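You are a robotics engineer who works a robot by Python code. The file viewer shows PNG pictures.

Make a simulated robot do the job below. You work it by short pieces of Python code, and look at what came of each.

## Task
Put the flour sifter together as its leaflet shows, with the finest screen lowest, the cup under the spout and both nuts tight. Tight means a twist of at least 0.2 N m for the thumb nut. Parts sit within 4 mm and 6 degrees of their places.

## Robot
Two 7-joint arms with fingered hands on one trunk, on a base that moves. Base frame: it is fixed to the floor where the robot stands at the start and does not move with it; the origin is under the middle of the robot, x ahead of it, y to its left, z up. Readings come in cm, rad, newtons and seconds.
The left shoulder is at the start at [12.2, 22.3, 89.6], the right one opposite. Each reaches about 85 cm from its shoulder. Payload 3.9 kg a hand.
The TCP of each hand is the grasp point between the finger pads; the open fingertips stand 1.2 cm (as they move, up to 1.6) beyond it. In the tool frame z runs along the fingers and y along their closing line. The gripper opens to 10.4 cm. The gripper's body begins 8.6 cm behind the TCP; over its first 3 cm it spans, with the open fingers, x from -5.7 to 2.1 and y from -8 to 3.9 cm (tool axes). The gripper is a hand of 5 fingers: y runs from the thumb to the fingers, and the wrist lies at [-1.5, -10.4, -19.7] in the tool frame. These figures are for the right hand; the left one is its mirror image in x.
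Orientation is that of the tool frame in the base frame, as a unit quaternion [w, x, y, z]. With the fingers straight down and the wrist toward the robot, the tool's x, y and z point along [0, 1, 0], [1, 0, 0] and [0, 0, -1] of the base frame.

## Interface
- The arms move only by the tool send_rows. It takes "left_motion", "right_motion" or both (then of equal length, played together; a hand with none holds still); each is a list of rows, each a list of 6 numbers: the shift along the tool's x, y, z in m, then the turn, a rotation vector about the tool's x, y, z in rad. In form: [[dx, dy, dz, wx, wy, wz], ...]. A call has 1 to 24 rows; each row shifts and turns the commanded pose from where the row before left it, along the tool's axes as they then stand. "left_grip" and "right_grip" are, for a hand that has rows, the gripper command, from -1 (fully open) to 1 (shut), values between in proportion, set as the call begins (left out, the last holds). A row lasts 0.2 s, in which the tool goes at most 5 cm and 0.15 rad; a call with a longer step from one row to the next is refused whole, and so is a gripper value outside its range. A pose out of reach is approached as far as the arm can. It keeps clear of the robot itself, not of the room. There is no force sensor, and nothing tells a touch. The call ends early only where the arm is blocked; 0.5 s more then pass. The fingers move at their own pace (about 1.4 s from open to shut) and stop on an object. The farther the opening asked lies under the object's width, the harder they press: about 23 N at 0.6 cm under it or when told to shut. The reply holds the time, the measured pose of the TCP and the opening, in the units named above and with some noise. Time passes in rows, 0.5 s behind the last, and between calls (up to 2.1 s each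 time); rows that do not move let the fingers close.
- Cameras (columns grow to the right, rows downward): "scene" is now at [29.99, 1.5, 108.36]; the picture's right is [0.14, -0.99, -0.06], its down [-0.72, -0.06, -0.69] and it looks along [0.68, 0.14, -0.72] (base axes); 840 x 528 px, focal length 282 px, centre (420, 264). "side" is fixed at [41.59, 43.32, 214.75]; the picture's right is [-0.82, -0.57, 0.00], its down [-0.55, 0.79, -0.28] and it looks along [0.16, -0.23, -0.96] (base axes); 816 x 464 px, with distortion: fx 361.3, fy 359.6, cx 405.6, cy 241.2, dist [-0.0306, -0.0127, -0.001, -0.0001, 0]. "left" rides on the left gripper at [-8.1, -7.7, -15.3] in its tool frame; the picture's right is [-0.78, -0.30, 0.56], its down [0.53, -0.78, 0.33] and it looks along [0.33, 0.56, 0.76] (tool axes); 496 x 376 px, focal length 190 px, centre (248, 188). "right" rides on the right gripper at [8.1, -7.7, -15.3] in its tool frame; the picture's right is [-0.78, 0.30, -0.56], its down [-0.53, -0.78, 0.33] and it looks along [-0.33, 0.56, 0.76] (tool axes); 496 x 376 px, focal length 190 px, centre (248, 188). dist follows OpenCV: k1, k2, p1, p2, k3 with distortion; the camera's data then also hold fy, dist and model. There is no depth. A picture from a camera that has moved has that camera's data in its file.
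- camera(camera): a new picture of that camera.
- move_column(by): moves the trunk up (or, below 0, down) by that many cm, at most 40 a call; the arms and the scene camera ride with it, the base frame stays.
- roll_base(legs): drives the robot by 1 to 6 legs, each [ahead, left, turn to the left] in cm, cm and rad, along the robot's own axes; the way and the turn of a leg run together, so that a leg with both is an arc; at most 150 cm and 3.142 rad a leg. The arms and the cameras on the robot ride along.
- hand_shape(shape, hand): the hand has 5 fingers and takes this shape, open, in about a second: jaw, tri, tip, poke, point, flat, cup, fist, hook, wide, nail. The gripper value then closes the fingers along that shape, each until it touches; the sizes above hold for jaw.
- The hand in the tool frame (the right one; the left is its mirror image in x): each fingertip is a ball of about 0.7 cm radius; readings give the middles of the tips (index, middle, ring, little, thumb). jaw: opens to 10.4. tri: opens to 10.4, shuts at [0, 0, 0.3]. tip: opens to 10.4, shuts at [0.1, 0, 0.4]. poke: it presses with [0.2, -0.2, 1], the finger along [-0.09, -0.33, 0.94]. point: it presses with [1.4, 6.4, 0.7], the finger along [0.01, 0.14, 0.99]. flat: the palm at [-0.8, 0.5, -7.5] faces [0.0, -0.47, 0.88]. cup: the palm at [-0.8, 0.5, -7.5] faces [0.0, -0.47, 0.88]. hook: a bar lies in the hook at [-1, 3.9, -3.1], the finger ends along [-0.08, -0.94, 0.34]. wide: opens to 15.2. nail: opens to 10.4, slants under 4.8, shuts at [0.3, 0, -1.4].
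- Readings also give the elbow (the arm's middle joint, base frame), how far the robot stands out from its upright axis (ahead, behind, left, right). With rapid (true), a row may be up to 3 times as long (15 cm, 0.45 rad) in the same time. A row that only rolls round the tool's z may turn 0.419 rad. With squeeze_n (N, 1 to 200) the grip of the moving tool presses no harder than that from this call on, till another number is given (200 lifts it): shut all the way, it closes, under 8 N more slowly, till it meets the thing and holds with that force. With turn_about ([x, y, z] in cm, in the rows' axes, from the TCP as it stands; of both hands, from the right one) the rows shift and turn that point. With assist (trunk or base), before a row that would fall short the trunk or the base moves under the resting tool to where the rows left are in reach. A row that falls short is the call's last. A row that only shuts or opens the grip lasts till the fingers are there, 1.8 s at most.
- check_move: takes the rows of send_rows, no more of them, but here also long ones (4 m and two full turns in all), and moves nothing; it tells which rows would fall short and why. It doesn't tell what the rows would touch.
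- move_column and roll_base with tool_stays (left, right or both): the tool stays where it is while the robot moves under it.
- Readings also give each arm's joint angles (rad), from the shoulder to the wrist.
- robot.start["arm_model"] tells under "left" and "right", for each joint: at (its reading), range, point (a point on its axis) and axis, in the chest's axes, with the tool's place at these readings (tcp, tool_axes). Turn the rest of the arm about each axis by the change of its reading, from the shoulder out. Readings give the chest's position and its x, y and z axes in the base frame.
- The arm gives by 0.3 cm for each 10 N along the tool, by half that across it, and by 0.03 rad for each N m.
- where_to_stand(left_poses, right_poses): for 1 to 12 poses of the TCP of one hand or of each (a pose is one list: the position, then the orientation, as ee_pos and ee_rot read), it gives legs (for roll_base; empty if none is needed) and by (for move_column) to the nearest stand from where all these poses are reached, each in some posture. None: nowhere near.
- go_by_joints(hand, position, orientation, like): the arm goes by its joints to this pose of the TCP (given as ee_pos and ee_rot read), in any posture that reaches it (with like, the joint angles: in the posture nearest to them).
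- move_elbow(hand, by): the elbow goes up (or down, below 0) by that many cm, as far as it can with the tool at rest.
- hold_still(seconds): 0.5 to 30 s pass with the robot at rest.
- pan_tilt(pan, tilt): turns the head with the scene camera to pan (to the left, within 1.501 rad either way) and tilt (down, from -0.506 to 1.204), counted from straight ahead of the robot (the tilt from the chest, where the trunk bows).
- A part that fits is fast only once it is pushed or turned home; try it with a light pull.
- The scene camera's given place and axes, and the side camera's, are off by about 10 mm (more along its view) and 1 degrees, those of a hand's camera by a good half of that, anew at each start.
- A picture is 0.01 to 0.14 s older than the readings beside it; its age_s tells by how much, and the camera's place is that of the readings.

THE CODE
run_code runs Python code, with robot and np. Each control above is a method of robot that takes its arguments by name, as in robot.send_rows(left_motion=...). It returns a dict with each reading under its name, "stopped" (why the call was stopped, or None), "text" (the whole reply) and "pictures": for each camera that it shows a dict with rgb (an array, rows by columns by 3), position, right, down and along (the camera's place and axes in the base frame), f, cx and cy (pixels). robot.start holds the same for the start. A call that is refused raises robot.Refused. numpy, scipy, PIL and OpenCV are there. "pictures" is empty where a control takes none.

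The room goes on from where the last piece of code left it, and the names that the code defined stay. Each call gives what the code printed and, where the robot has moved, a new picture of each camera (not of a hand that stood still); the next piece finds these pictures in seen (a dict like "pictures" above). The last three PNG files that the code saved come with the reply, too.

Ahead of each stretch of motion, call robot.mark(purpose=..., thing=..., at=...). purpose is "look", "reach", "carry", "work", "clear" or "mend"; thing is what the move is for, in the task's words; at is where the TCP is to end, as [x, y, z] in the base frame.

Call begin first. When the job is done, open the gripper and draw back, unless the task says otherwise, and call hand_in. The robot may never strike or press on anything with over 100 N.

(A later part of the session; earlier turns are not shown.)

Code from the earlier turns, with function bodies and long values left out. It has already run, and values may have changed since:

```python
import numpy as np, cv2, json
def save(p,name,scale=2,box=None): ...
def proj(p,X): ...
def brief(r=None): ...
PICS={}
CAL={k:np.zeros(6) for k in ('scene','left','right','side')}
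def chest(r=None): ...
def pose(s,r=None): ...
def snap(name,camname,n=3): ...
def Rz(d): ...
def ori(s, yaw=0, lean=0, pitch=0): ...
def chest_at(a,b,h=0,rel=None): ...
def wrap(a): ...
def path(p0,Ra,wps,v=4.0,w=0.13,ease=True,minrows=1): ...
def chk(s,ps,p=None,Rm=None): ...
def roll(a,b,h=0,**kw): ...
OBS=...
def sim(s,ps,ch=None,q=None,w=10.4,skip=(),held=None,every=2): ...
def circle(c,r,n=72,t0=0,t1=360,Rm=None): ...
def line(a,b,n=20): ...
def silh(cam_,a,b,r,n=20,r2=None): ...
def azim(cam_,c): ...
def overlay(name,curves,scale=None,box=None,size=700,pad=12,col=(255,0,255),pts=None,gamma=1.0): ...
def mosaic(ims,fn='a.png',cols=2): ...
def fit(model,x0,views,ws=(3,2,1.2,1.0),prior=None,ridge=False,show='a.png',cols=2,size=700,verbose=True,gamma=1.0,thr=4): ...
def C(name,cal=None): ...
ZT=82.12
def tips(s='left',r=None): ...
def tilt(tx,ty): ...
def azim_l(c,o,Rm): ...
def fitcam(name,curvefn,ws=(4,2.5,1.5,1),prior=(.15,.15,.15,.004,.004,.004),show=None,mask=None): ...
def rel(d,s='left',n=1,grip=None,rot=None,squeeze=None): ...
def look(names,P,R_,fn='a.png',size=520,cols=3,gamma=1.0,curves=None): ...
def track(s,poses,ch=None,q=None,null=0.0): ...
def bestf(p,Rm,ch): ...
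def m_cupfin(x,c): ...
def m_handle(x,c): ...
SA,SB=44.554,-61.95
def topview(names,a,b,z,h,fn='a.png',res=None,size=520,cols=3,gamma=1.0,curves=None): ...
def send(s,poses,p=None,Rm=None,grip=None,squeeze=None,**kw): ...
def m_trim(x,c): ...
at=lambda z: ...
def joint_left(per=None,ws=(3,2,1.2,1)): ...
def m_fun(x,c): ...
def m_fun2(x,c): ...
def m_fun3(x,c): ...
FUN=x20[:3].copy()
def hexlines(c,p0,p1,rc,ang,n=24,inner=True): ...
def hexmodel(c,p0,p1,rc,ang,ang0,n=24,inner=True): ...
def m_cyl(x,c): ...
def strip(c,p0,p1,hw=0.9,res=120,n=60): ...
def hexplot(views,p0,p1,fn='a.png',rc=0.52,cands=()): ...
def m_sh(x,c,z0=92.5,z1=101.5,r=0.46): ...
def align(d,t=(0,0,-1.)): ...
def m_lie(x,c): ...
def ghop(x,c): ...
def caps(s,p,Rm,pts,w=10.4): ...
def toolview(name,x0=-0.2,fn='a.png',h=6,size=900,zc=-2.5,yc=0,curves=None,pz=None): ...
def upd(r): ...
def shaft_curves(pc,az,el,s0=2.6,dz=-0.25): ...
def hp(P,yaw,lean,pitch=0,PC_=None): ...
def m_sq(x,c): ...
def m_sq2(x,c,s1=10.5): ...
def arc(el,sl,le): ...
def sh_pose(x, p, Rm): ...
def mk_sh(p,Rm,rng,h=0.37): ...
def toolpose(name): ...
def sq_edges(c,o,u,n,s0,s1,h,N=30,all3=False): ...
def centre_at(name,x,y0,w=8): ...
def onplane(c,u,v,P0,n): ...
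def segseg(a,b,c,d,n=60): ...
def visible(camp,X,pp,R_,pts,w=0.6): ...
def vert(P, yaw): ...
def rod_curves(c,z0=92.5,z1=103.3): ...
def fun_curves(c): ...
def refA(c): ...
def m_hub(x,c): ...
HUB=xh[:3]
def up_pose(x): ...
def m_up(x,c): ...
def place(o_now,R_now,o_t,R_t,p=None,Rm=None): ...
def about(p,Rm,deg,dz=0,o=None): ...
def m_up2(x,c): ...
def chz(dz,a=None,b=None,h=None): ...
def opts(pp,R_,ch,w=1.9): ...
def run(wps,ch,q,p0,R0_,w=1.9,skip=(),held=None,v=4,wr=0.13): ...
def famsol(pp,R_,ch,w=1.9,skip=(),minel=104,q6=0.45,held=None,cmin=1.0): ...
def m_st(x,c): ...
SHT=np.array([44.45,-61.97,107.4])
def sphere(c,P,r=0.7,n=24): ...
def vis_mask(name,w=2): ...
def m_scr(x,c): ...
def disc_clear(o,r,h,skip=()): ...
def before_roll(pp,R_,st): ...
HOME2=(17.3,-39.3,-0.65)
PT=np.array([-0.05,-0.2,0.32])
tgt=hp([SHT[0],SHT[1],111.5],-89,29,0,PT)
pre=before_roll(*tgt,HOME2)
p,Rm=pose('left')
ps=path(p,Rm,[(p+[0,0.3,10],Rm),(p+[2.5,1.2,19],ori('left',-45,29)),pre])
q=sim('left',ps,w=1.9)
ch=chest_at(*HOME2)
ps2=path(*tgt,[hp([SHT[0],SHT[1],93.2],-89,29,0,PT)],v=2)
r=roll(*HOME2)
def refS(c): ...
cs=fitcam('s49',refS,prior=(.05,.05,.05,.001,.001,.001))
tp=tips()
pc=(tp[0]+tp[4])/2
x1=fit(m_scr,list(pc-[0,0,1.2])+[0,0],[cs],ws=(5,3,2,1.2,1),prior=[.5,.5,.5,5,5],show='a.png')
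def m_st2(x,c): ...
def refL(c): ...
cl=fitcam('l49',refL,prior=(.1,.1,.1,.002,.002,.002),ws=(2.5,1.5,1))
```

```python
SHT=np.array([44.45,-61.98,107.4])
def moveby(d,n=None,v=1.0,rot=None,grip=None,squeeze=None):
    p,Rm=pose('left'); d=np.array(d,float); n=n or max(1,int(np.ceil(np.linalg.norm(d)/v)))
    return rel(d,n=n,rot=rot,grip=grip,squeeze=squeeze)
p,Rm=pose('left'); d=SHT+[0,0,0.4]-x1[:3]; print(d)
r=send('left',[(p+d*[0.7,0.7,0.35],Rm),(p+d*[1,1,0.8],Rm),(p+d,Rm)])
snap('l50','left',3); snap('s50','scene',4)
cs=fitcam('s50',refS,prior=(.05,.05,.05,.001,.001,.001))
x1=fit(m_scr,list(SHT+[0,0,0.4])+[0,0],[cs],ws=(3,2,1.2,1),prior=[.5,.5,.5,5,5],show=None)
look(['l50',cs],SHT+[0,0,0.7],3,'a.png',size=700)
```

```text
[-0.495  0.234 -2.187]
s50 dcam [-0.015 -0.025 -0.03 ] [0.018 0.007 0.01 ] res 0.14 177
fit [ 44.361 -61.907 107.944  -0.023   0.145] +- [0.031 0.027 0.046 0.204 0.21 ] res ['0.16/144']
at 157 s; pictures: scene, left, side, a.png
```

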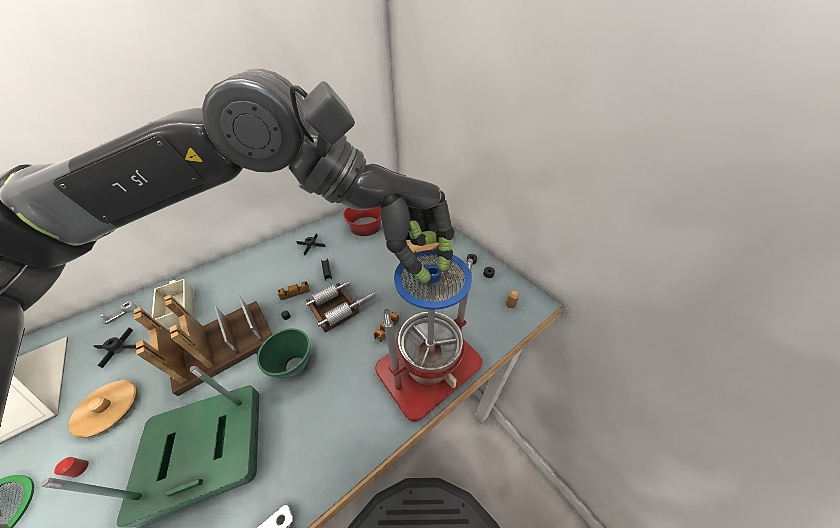

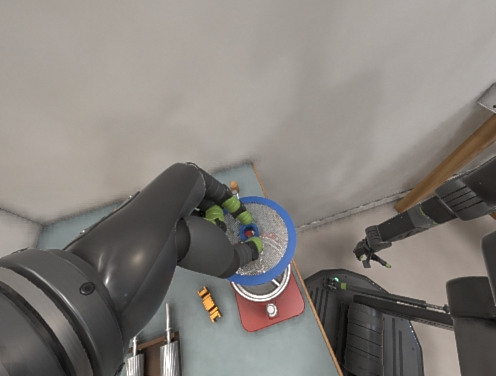

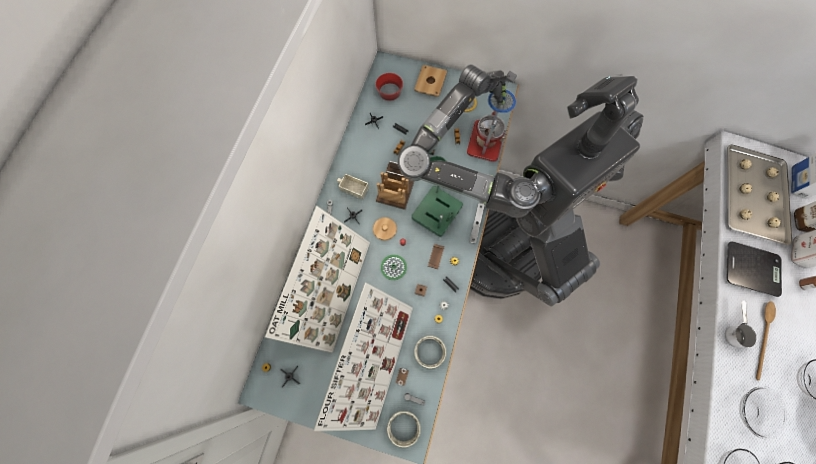

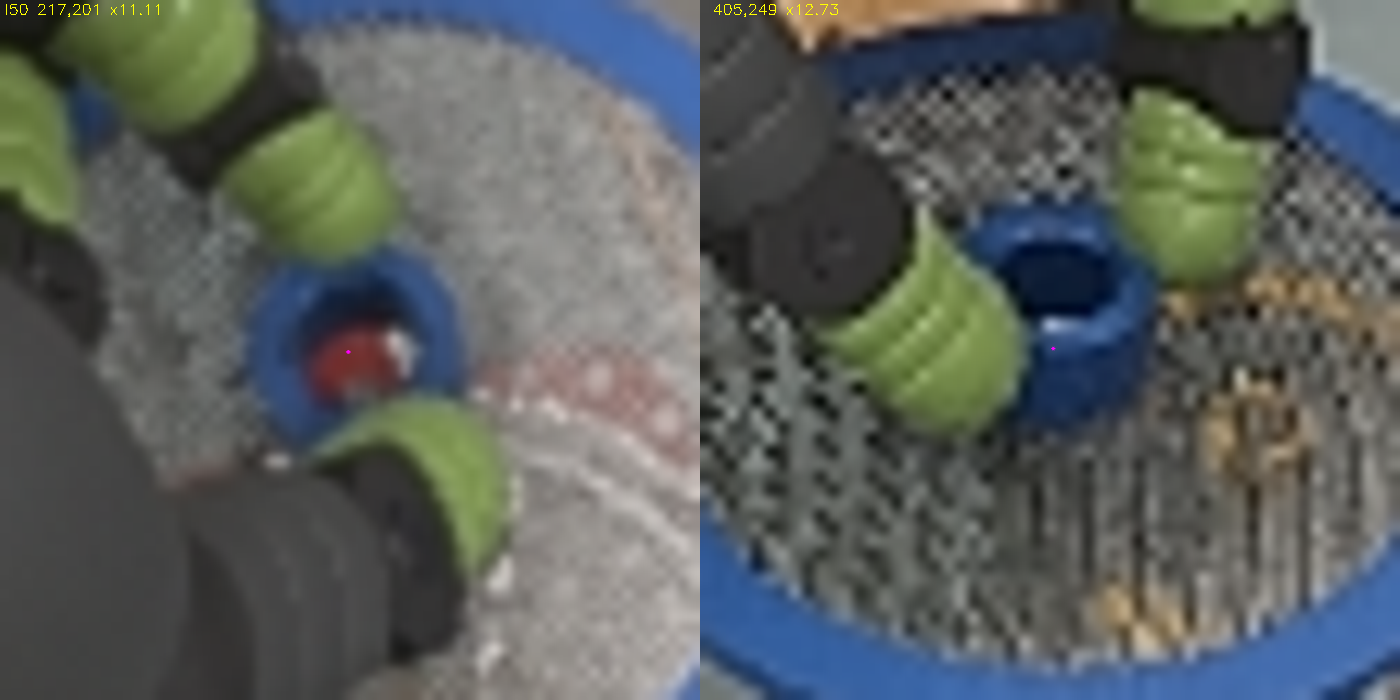

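```python
p,Rm=pose('left'); d=np.array([0.05,-0.04,0])
r=send('left',[(p+d+[0,0,-0.5],Rm),(p+d+[0,0,-1.0],Rm),(p+d+[0,0,-1.35],Rm)])
snap('l51','left',3); snap('s51','scene',4)
cs=fitcam('s51',refS,prior=(.05,.05,.05,.001,.001,.001))
x1=fit(m_scr,list(SHT+[0,0,-0.8])+[0,0],[cs],ws=(3,2,1.2,1),prior=[.5,.5,.5,5,5],show=None)
look(['l51',cs],SHT+[0,0,-0.3],2,'a.png',size=700)
```

```text
s51 dcam [-0.023 -0.024 -0.052] [0.017 0.019 0.004] res 0.17 173
fit [ 44.473 -61.935 106.547   0.138   0.262] +- [0.031 0.027 0.047 0.218 0.205] res ['0.15/148']
at 158 s; pictures: scene, left, side, a.png
```

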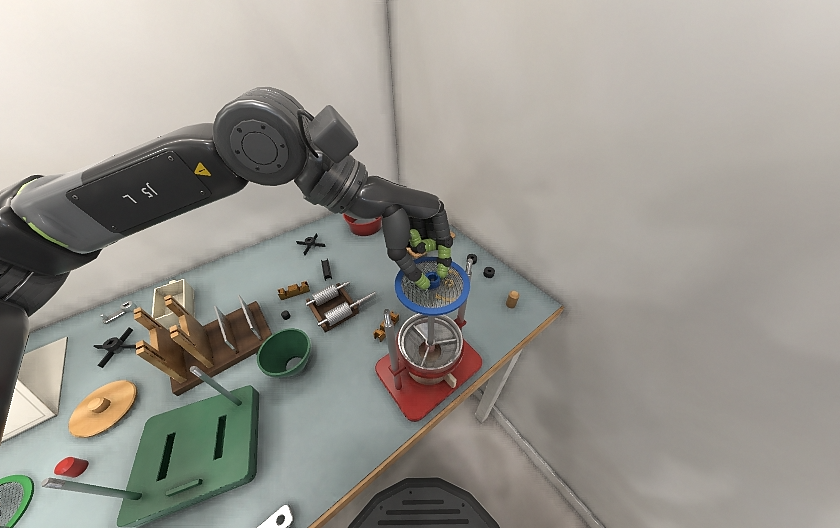

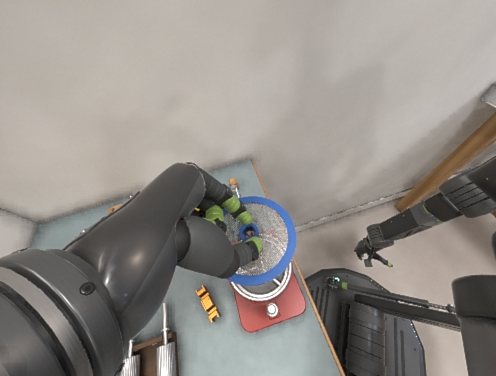

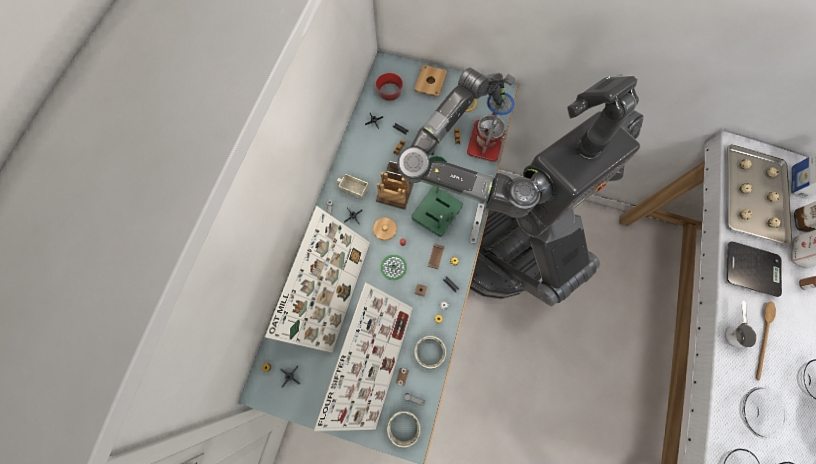

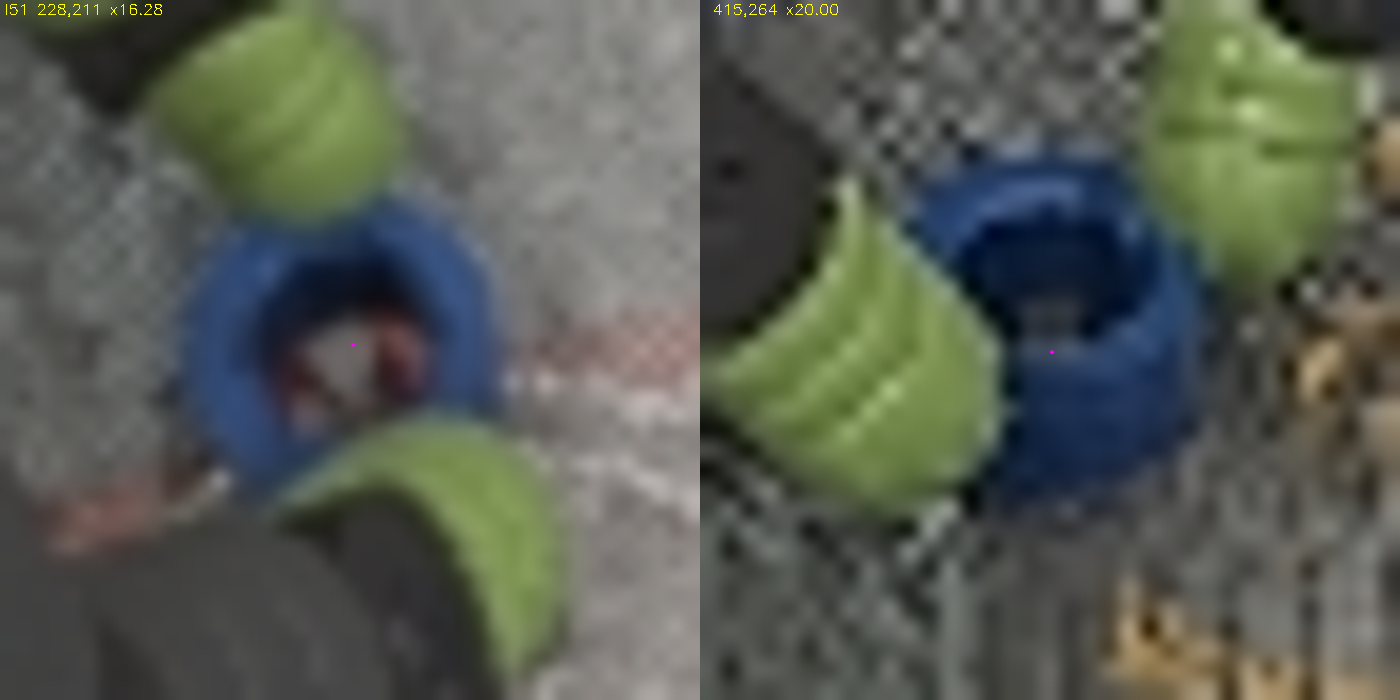

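```python
p,Rm=pose('left'); d=np.array([-0.02,-0.03,0])
r=send('left',[(p+d+[0,0,-z],Rm) for z in (0.4,0.9,1.6,2.6,3.8,5.0)]); brief(); print(r['left_fingertips'])
snap('l52','left',3); snap('s52','scene',4)
cs=fitcam('s52',refS,prior=(.05,.05,.05,.001,.001,.001))
x1=fit(m_scr,[44.45,-61.97,101.55,0,0],[cs],ws=(3,2,1.2,1),prior=[.5,.5,.5,5,5],show=None)
look(['l52',cs],[44.45,-61.97,105],7,'a.png',size=750)
```

```text
t 159.4 robot a,b [ 17.789 -39.174] h -0.327 trunk [-27.0, 12.2] out [44.0, 38.5, 48.7, 40.6] head [-0.002, 0.749]
  left T [ 44.382 -62.011 103.09 ] w 1.53 tip q [1.538, 0.693, -1.323, 2.054, -1.436, 0.977, -2.543] elbowT [ 65.999 -23.715 113.49 ]
  right T [ -3.465 -60.276  34.57 ] w 10.37 jaw q [-0.234, 0.375, -0.637, 0.752, 0.433, -0.48, 0.572] elbowT [ -6.211 -62.735  85.1  ]
[[-0.08, 1.31, 0.4], [0.76, -0.22, -5.59], [2.48, -0.48, -6.35], [3.56, -0.7, -6.92], [-0.02, -1.74, 0.28]]
s52 dcam [-0.03  -0.131  0.036] [0.158 0.007 0.034] res 0.38 172
fit [ 44.544 -62.109 101.534  -0.564  -0.464] +- [0.033 0.03  0.062 0.281 0.27 ] res ['0.19/143']
at 159 s; pictures: scene, left, side, a.png
```

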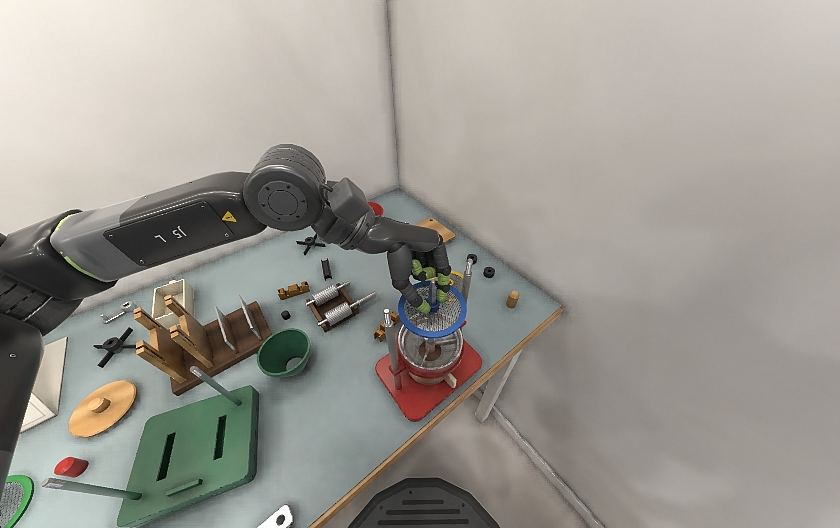

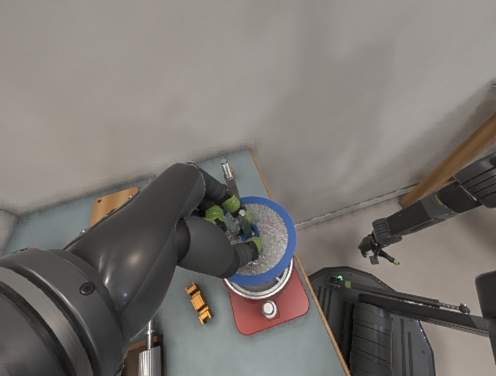

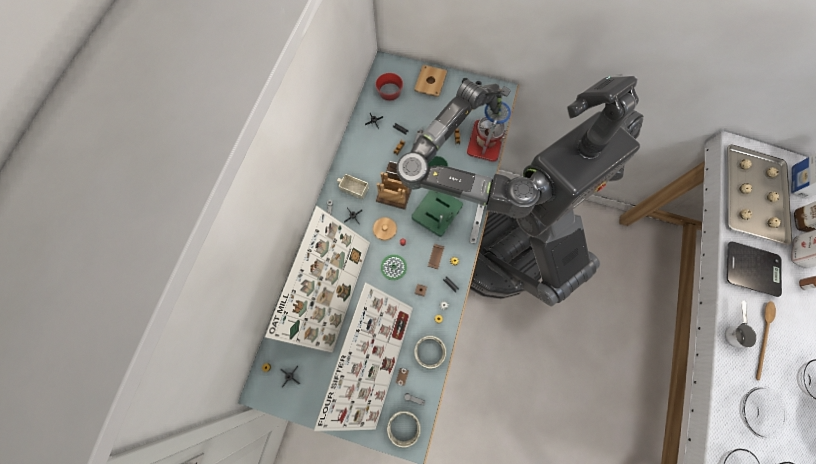

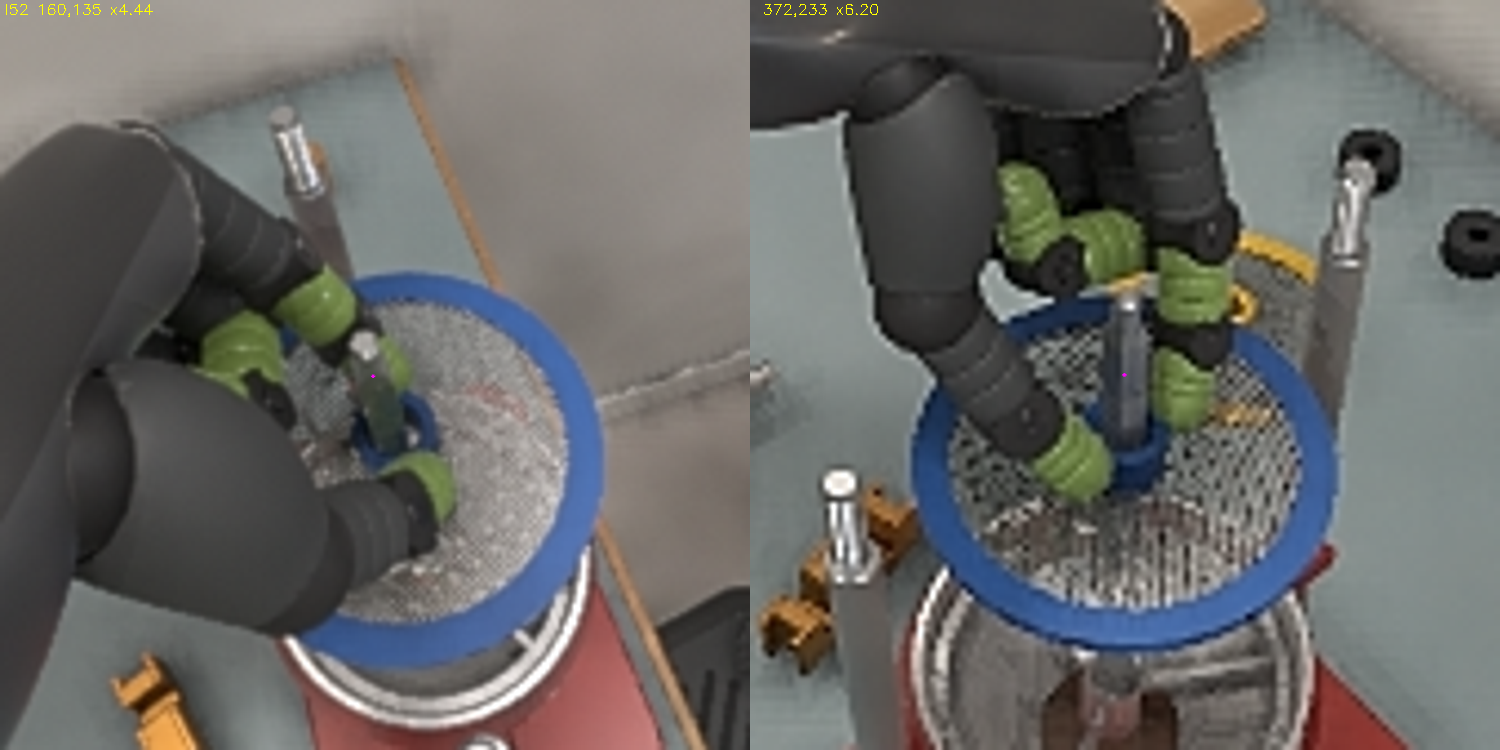

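```python
def CS(name): return C(name,{'scene':CAL['scene']+np.array([-0.015,-0.025,-0.03,0.0003,0.0001,0])})
x1=fit(m_scr,[44.45,-61.97,101.55,0,0],[CS('s52')],ws=(3,2,1.2,1),prior=[.5,.5,.5,5,5],show=None)
p,Rm=pose('left'); d=np.array([44.46,-61.97,93.5])-x1[:3]; print(d)
ps=path(p,Rm,[(p+d,Rm)],v=1.6)
r=send('left',ps); brief(); print(r['left_fingertips'])
snap('l53','left',3); snap('s53','scene',4)
x1=fit(m_scr,[44.45,-61.97,93.5,0,0],[CS('s53')],ws=(2,1.2,1),prior=[.5,.5,.5,5,5],show='b.png')
look(['l53','s53'],[44.45,-61.97,99],10,'a.png',size=750)
```

```text
fit [ 44.366 -61.994 101.463  -0.441  -0.338] +- [0.033 0.03  0.062 0.281 0.273] res ['0.19/142']
[ 0.094  0.024 -7.963]
t 161.0 robot a,b [ 17.789 -39.174] h -0.327 trunk [-27.0, 12.2] out [44.3, 38.5, 48.8, 40.6] head [-0.002, 0.749]
  left T [ 44.575 -62.064  95.04 ] w 1.53 tip q [1.4, 0.709, -1.428, 2.049, -1.576, 0.855, -2.604] elbowT [ 65.492 -23.115 109.8  ]
  right T [ -3.478 -60.282  34.57 ] w 10.37 jaw q [-0.236, 0.375, -0.637, 0.756, 0.433, -0.482, 0.572] elbowT [ -6.723 -62.849  85.24 ]
[[-0.08, 1.31, 0.4], [0.76, -0.22, -5.59], [2.48, -0.48, -6.35], [3.56, -0.7, -6.92], [-0.02, -1.74, 0.28]]
fit [ 44.567 -62.055  93.53    0.33    0.148] +- [0.041 0.037 0.091 0.389 0.392] res ['0.26/134']
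at 161 s; pictures: scene, left, side, b.png, a.png
```

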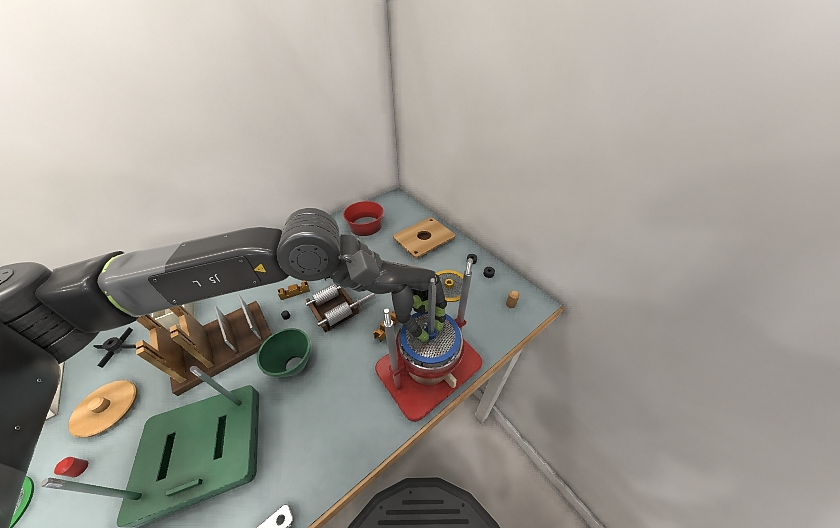

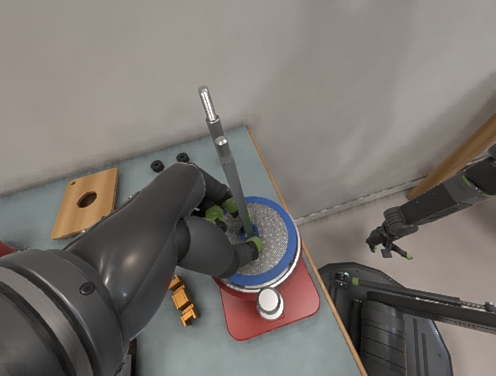

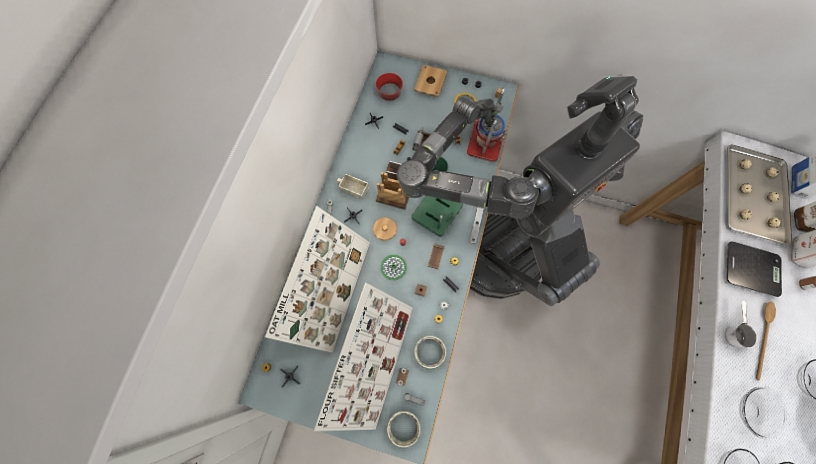

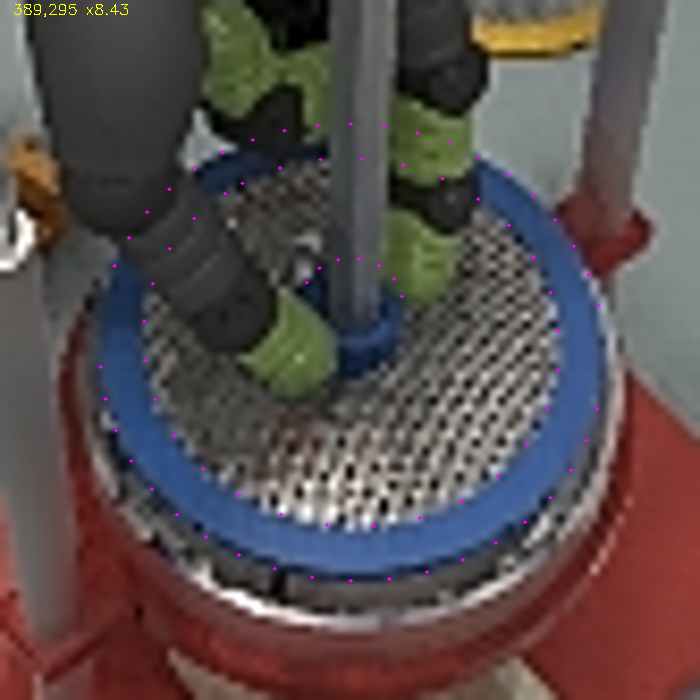

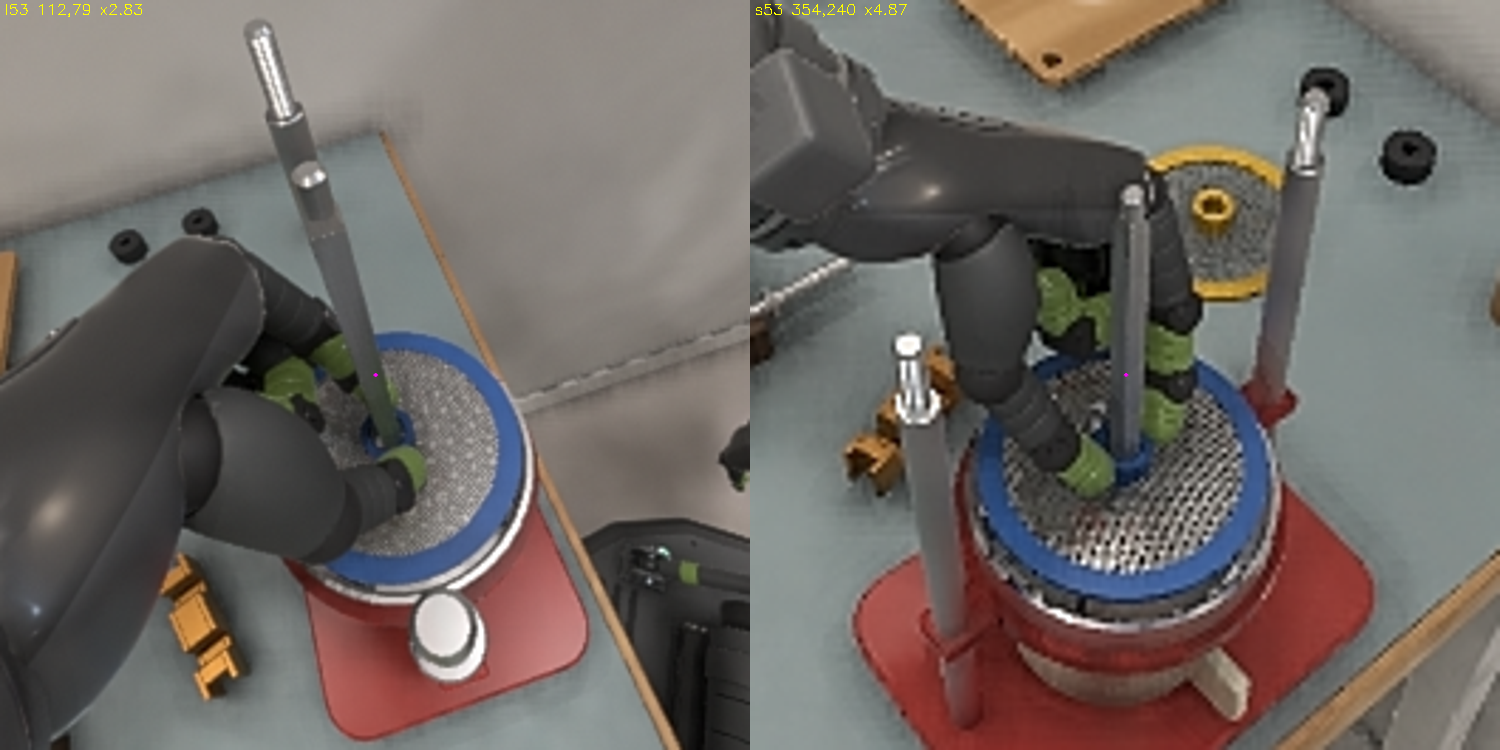

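```python
p,Rm=pose('left'); d=np.array([-0.08,0.07,0])
r=send('left',[(p+d+[0,0,-z],Rm) for z in (0.4,0.9,1.4,1.7)]); print(pose('left')[0],r['left_fingertips'])
snap('l54','left',3); snap('s54','scene',4)
def m_scr_in(x,c):
    o=x[:3]; R_=tilt(x[3],x[4]); az=azim_l(c,o,R_); z=R_[:,2]
    return [circle(o+0.36*z,4.0,60,az-120,az+120,R_),circle(o+1.42*z,0.95,14,az-60,az+60,R_)]
x1=fit(m_scr_in,[44.47,-61.97,91.85,0,0],[CS('s54')],ws=(2,1.2,1),prior=[.05,.05,.5,3,3],show='b.png')
look(['l54','s54'],[44.45,-61.97,93],6,'a.png',size=750)
```

```text
[ 44.404 -62.007  93.51 ] [[-0.08, 1.31, 0.4], [0.76, -0.22, -5.59], [2.48, -0.48, -6.35], [3.56, -0.7, -6.92], [-0.12, -1.66, 0.36]]
fit [ 44.499 -61.968  91.667   3.44    2.564] +- [0.034 0.031 0.082 0.668 0.76 ] res ['0.23/72']
at 162 s; pictures: scene, left, side, b.png, a.png
```

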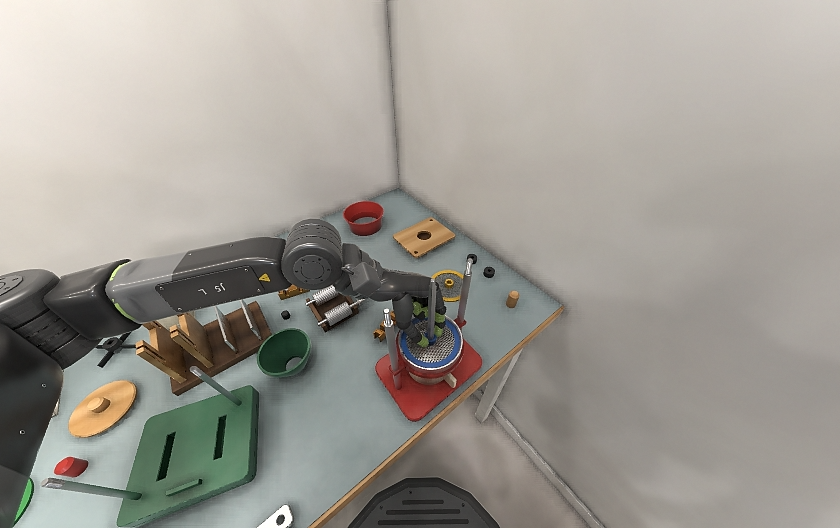

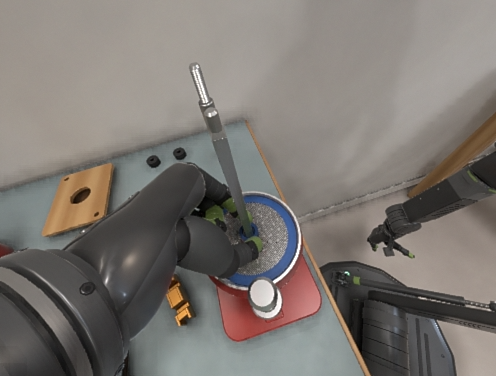

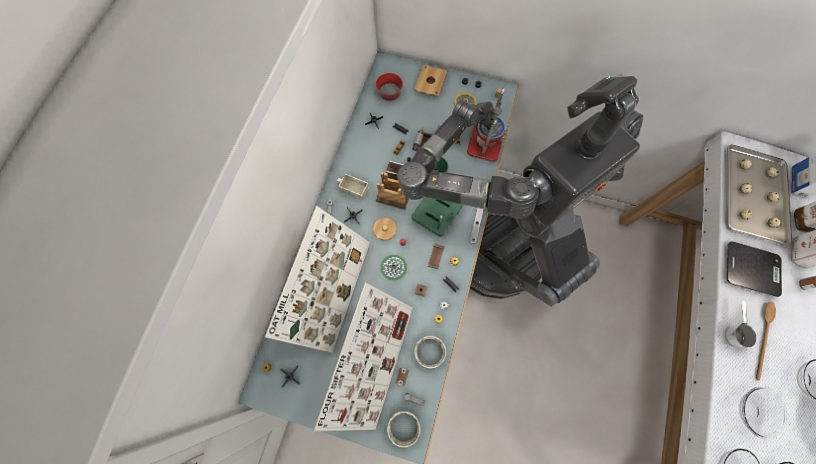

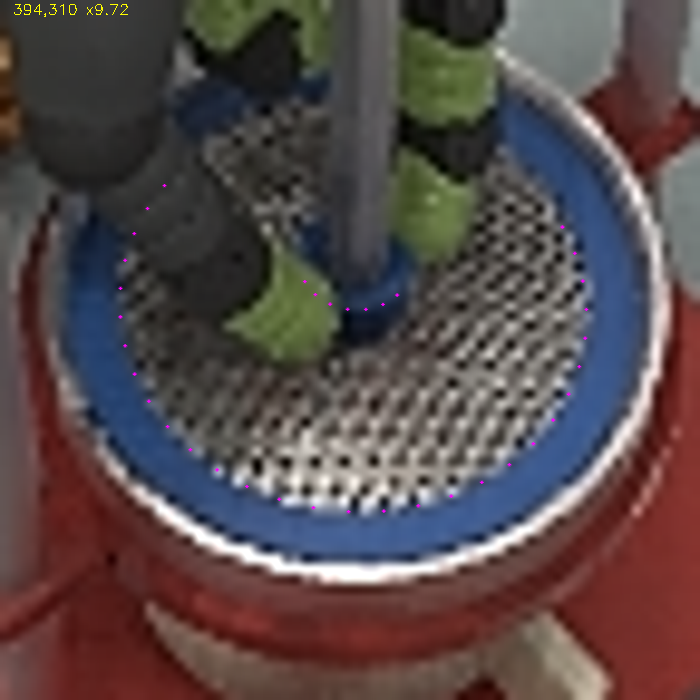

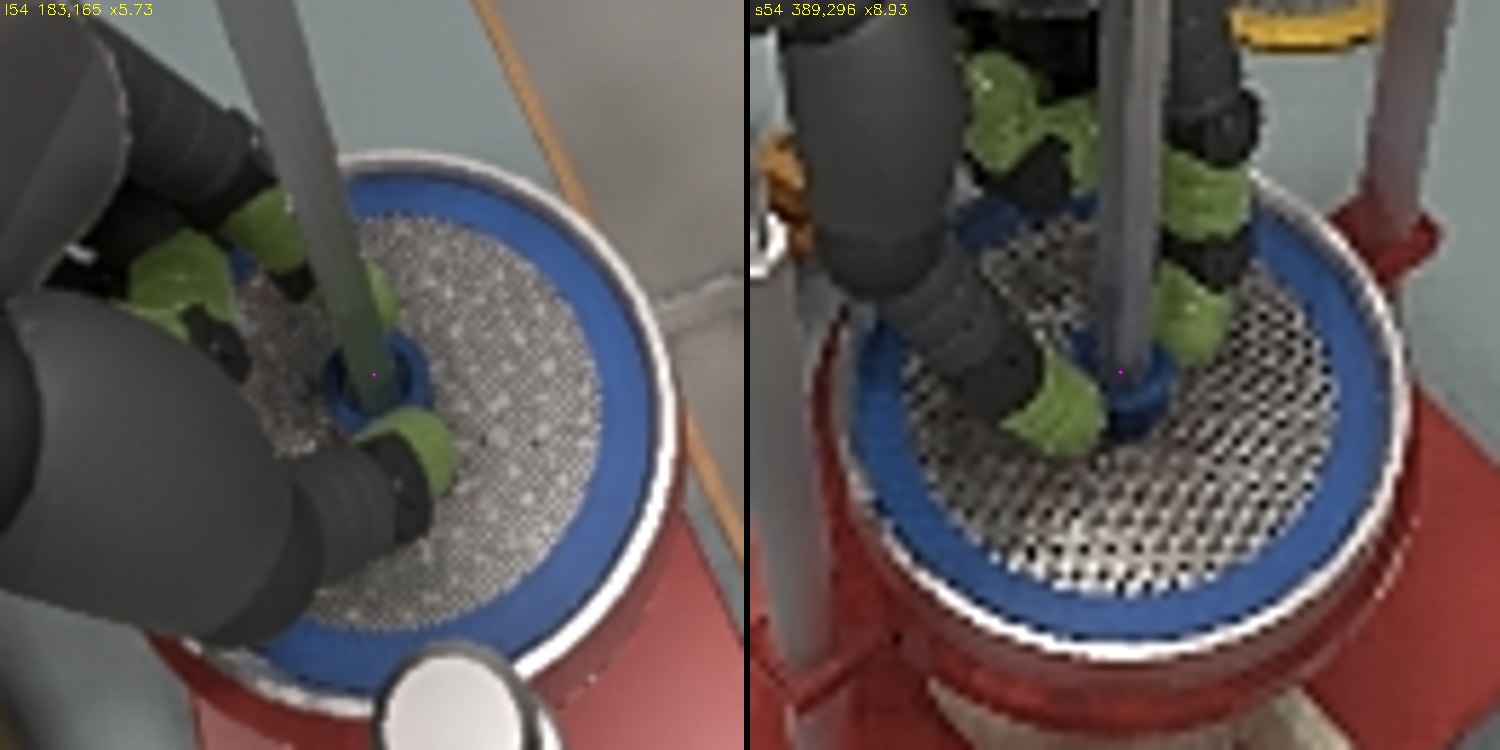

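```python
def bestviews(P,n=6,names=None):
    out=[]
    for nm,p_ in PICS.items():
        if names and nm not in names: continue
        try: c=C(nm)
        except Exception: continue
        d=(np.array(P)-c['position'])@c['along']
        if d<3: continue
        u=proj(c,np.array(P,float)); H,Wd=c['rgb'].shape[:2]
        if 5<u[0]<Wd-5 and 5<u[1]<H-5: out.append((c['f']/d,nm))
    out.sort(reverse=True); return out[:n]
for P in ([92.3,-58.5,83],[87,-15,83],[89,47.5,83]): print([(round(a,1),b) for a,b in bestviews(P,14)])
look(['L2b','L2','L3','s3','s46','s53'],[87,-15,83],5,'a.png',size=500,gamma=0.6)
look([b for a,b in bestviews([92.3,-58.5,83],9)],[92.3,-58.5,83],5,'b.png',size=500,gamma=0.6)
c=PICS['L2b']; save(c,'c.png',6,(480,100,660,210))
```

```text
[(np.float64(7.0), 'l15'), (np.float64(6.2), 'l16'), (np.float64(5.4), 'l5'), (np.float64(5.4), 'l6'), (np.float64(4.6), 'l32'), (np.float64(4.6), 'l31'), (np.float64(4.3), 'sc0b'), (np.float64(4.3), 'sc0'), (np.float64(4.3), 'l47'), (np.float64(4.2), 'l30'), (np.float64(4.1), 'l46'), (np.float64(4.1), 'l14'), (np.float64(4.0), 'l48'), (np.float64(4.0), 'l27')]
[(np.float64(6.9), 'L1'), (np.float64(5.6), 'L2b'), (np.float64(5.6), 'L2'), (np.float64(4.9), 's49'), (np.float64(4.9), 's54'), (np.float64(4.9), 's53'), (np.float64(4.9), 's52'), (np.float64(4.9), 's51'), (np.float64(4.9), 's50'), (np.float64(4.8), 'sc0b'), (np.float64(4.8), 'sc0'), (np.float64(4.8), 's41'), (np.float64(4.8), 's26'), (np.float64(4.8), 's44')]
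[(np.float64(5.2), 'sc0b'), (np.float64(5.2), 'sc0'), (np.float64(4.8), 'L2b'), (np.float64(4.8), 'L2'), (np.float64(4.6), 's3'), (np.float64(4.6), 's22'), (np.float64(4.6), 's21'), (np.float64(3.5), 's46'), (np.float64(3.5), 's47'), (np.float64(3.5), 's45'), (np.float64(3.5), 's48'), (np.float64(3.5), 'L1'), (np.float64(3.3), 'lf1b'), (np.float64(3.3), 'lf1')]
at 162 s; pictures: a.png, b.png, c.png
```

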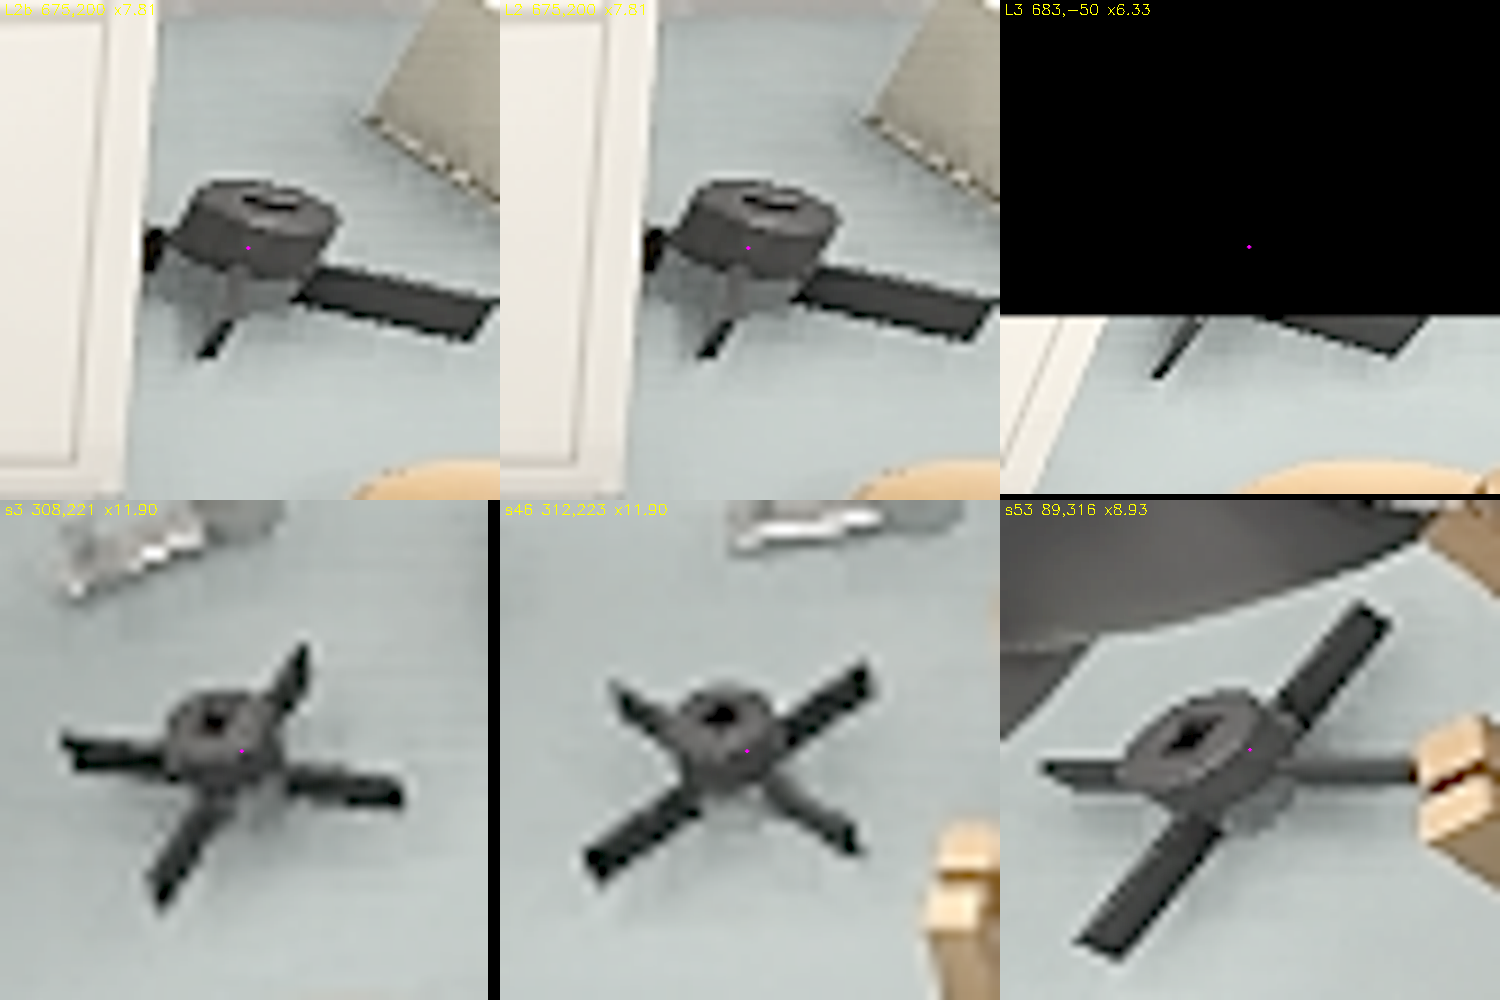

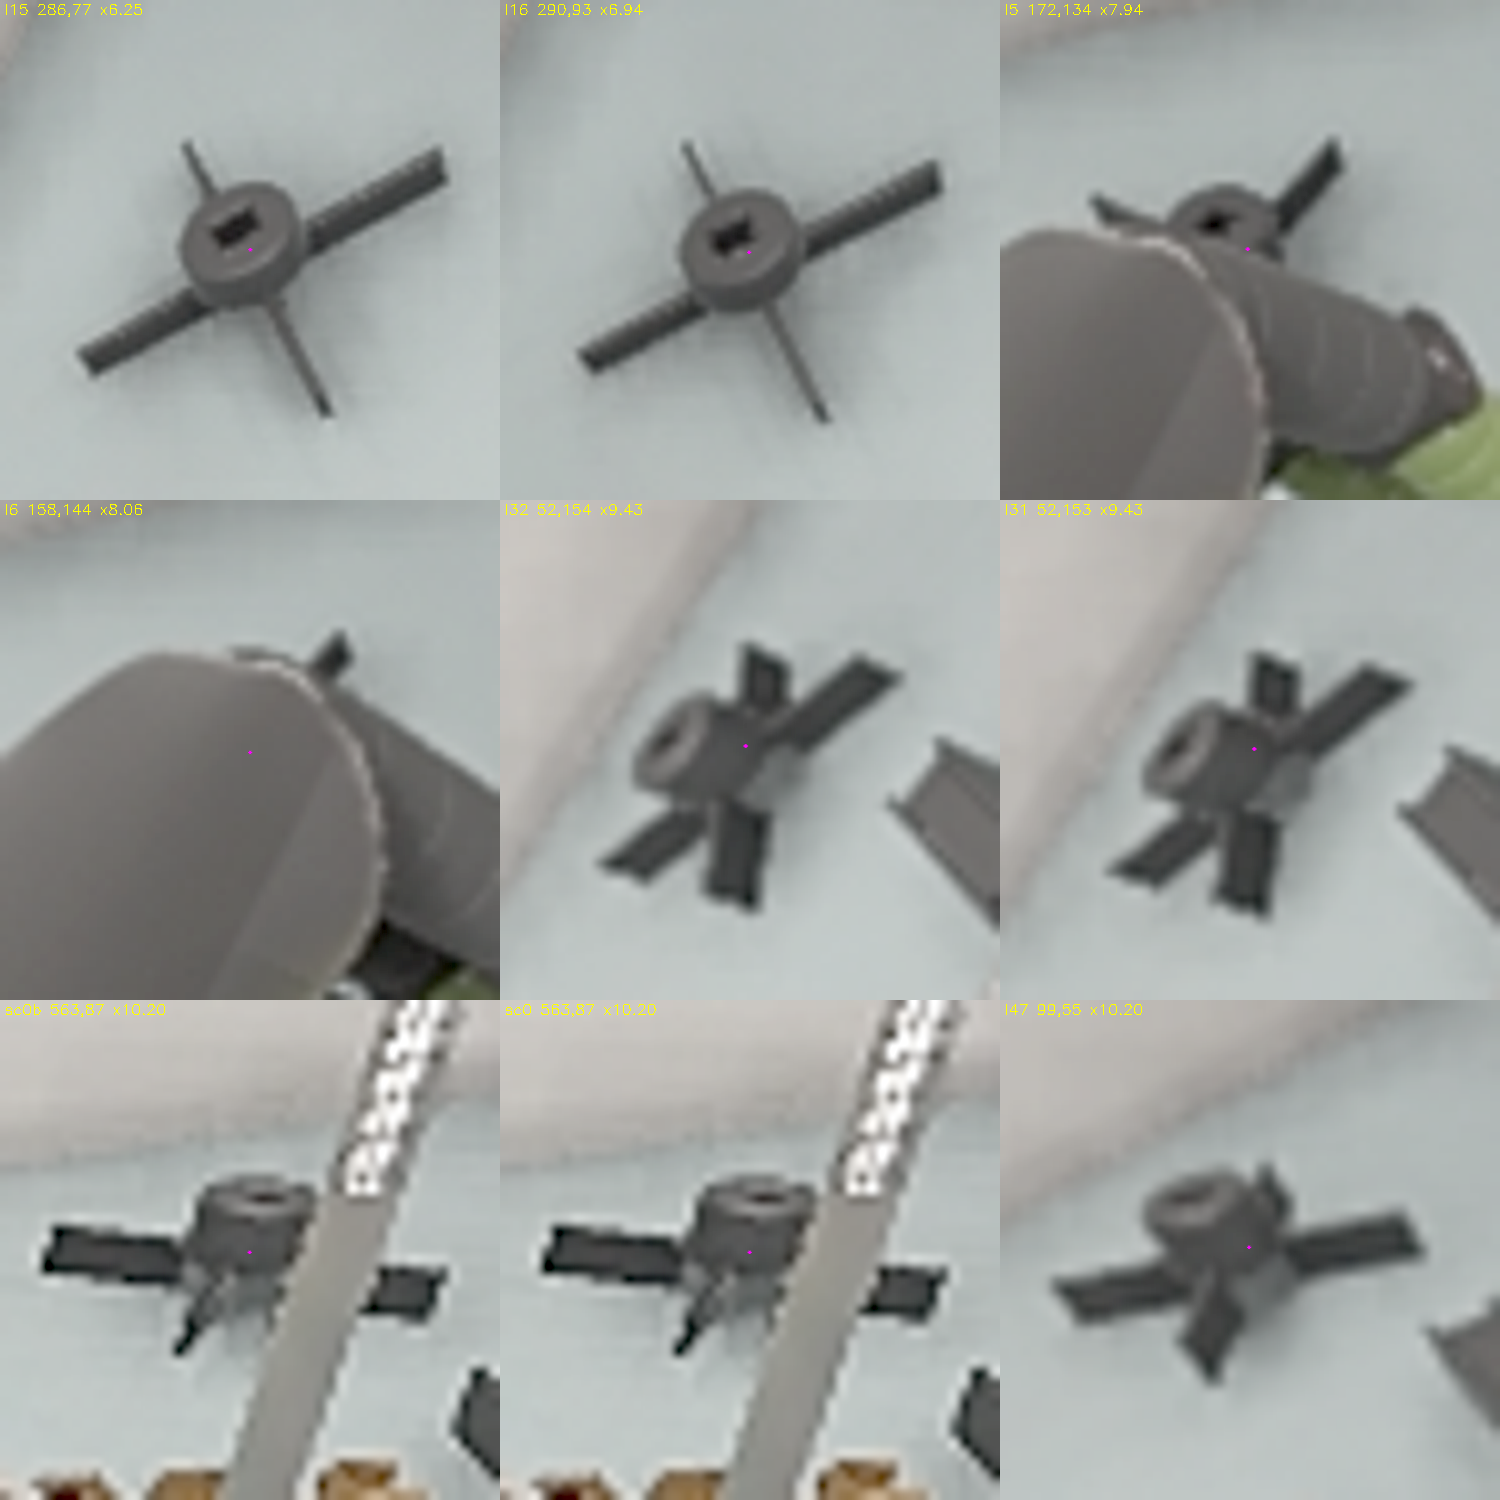

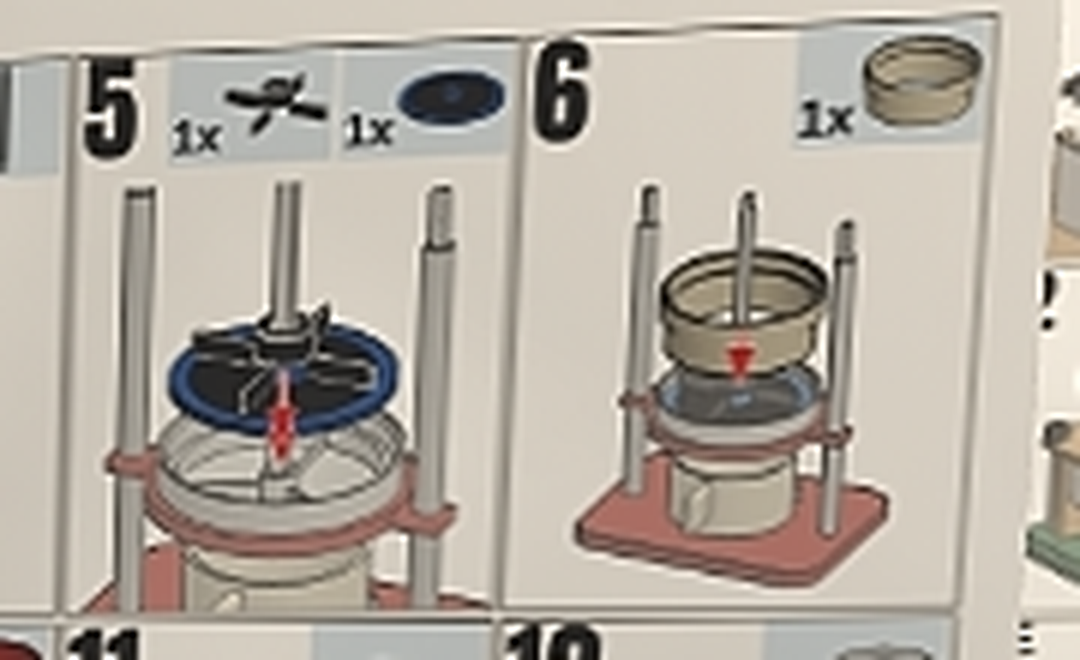

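```python
SW=dict(rh=1.3,zt=2.2,zb=1.05,rb=4.3,hb=1.1,t=0.1)
def sw_curves(c,o,R_,S=None,hole=False):
    S=S or SW; az=azim_l(c,o,R_); z=R_[:,2]; out=[circle(o+S['zt']*z,S['rh'],20,az+95,az+265,R_)]
    out+=silh(c,o+(S['zb']+0.3)*z,o+(S['zt']-0.15)*z,S['rh'],4)
    v=R_.T@(c['position']-o)
    for k in range(4):
        Z=Rz(90*k); d=Z[:,0]; n=Z[:,1]; sg=np.sign(v@n); L=lambda *a:o+R_@(a[0]*d+a[1]*n+[0,0,a[2]])
        r0=2.0 if v@d>-0.5*np.linalg.norm(v[:2]) else 3.2
        out+=[line(L(r0,sg*S['t'],0),L(S['rb']-0.15,sg*S['t'],0),8),line(L(r0,-sg*S['t'],S['hb']),L(S['rb']-0.15,-sg*S['t'],S['hb']),8)]
        out.append(line(L(S['rb'],0,0.25),L(S['rb'],0,S['hb']-0.25),3))
    if hole:
        h=0.44; Q=[o+R_@np.array([i*h,j*h,S['zt']]) for i,j in((1,1),(1,-1),(-1,-1),(-1,1),(1,1))]; out+=[line(Q[i],Q[i+1],6)[1:-1] for i in range(4)]
    return out
def m_swf(x,c): return sw_curves(c,np.r_[x[:2],ZT],Rz(x[2]),dict(rh=x[3],zt=x[4],zb=1.05,rb=x[5],hb=x[6],t=x[7]))
topview(['s46','s53','d26','l15'],92.3,-58.5,ZT+0.5,6,'b.png',size=400,cols=4)
topview(['s46','s53','d26','L2b'],87,-15,ZT+0.5,6,'c.png',size=400,cols=4)
```

```text
at 162 s; pictures: b.png, c.png
```

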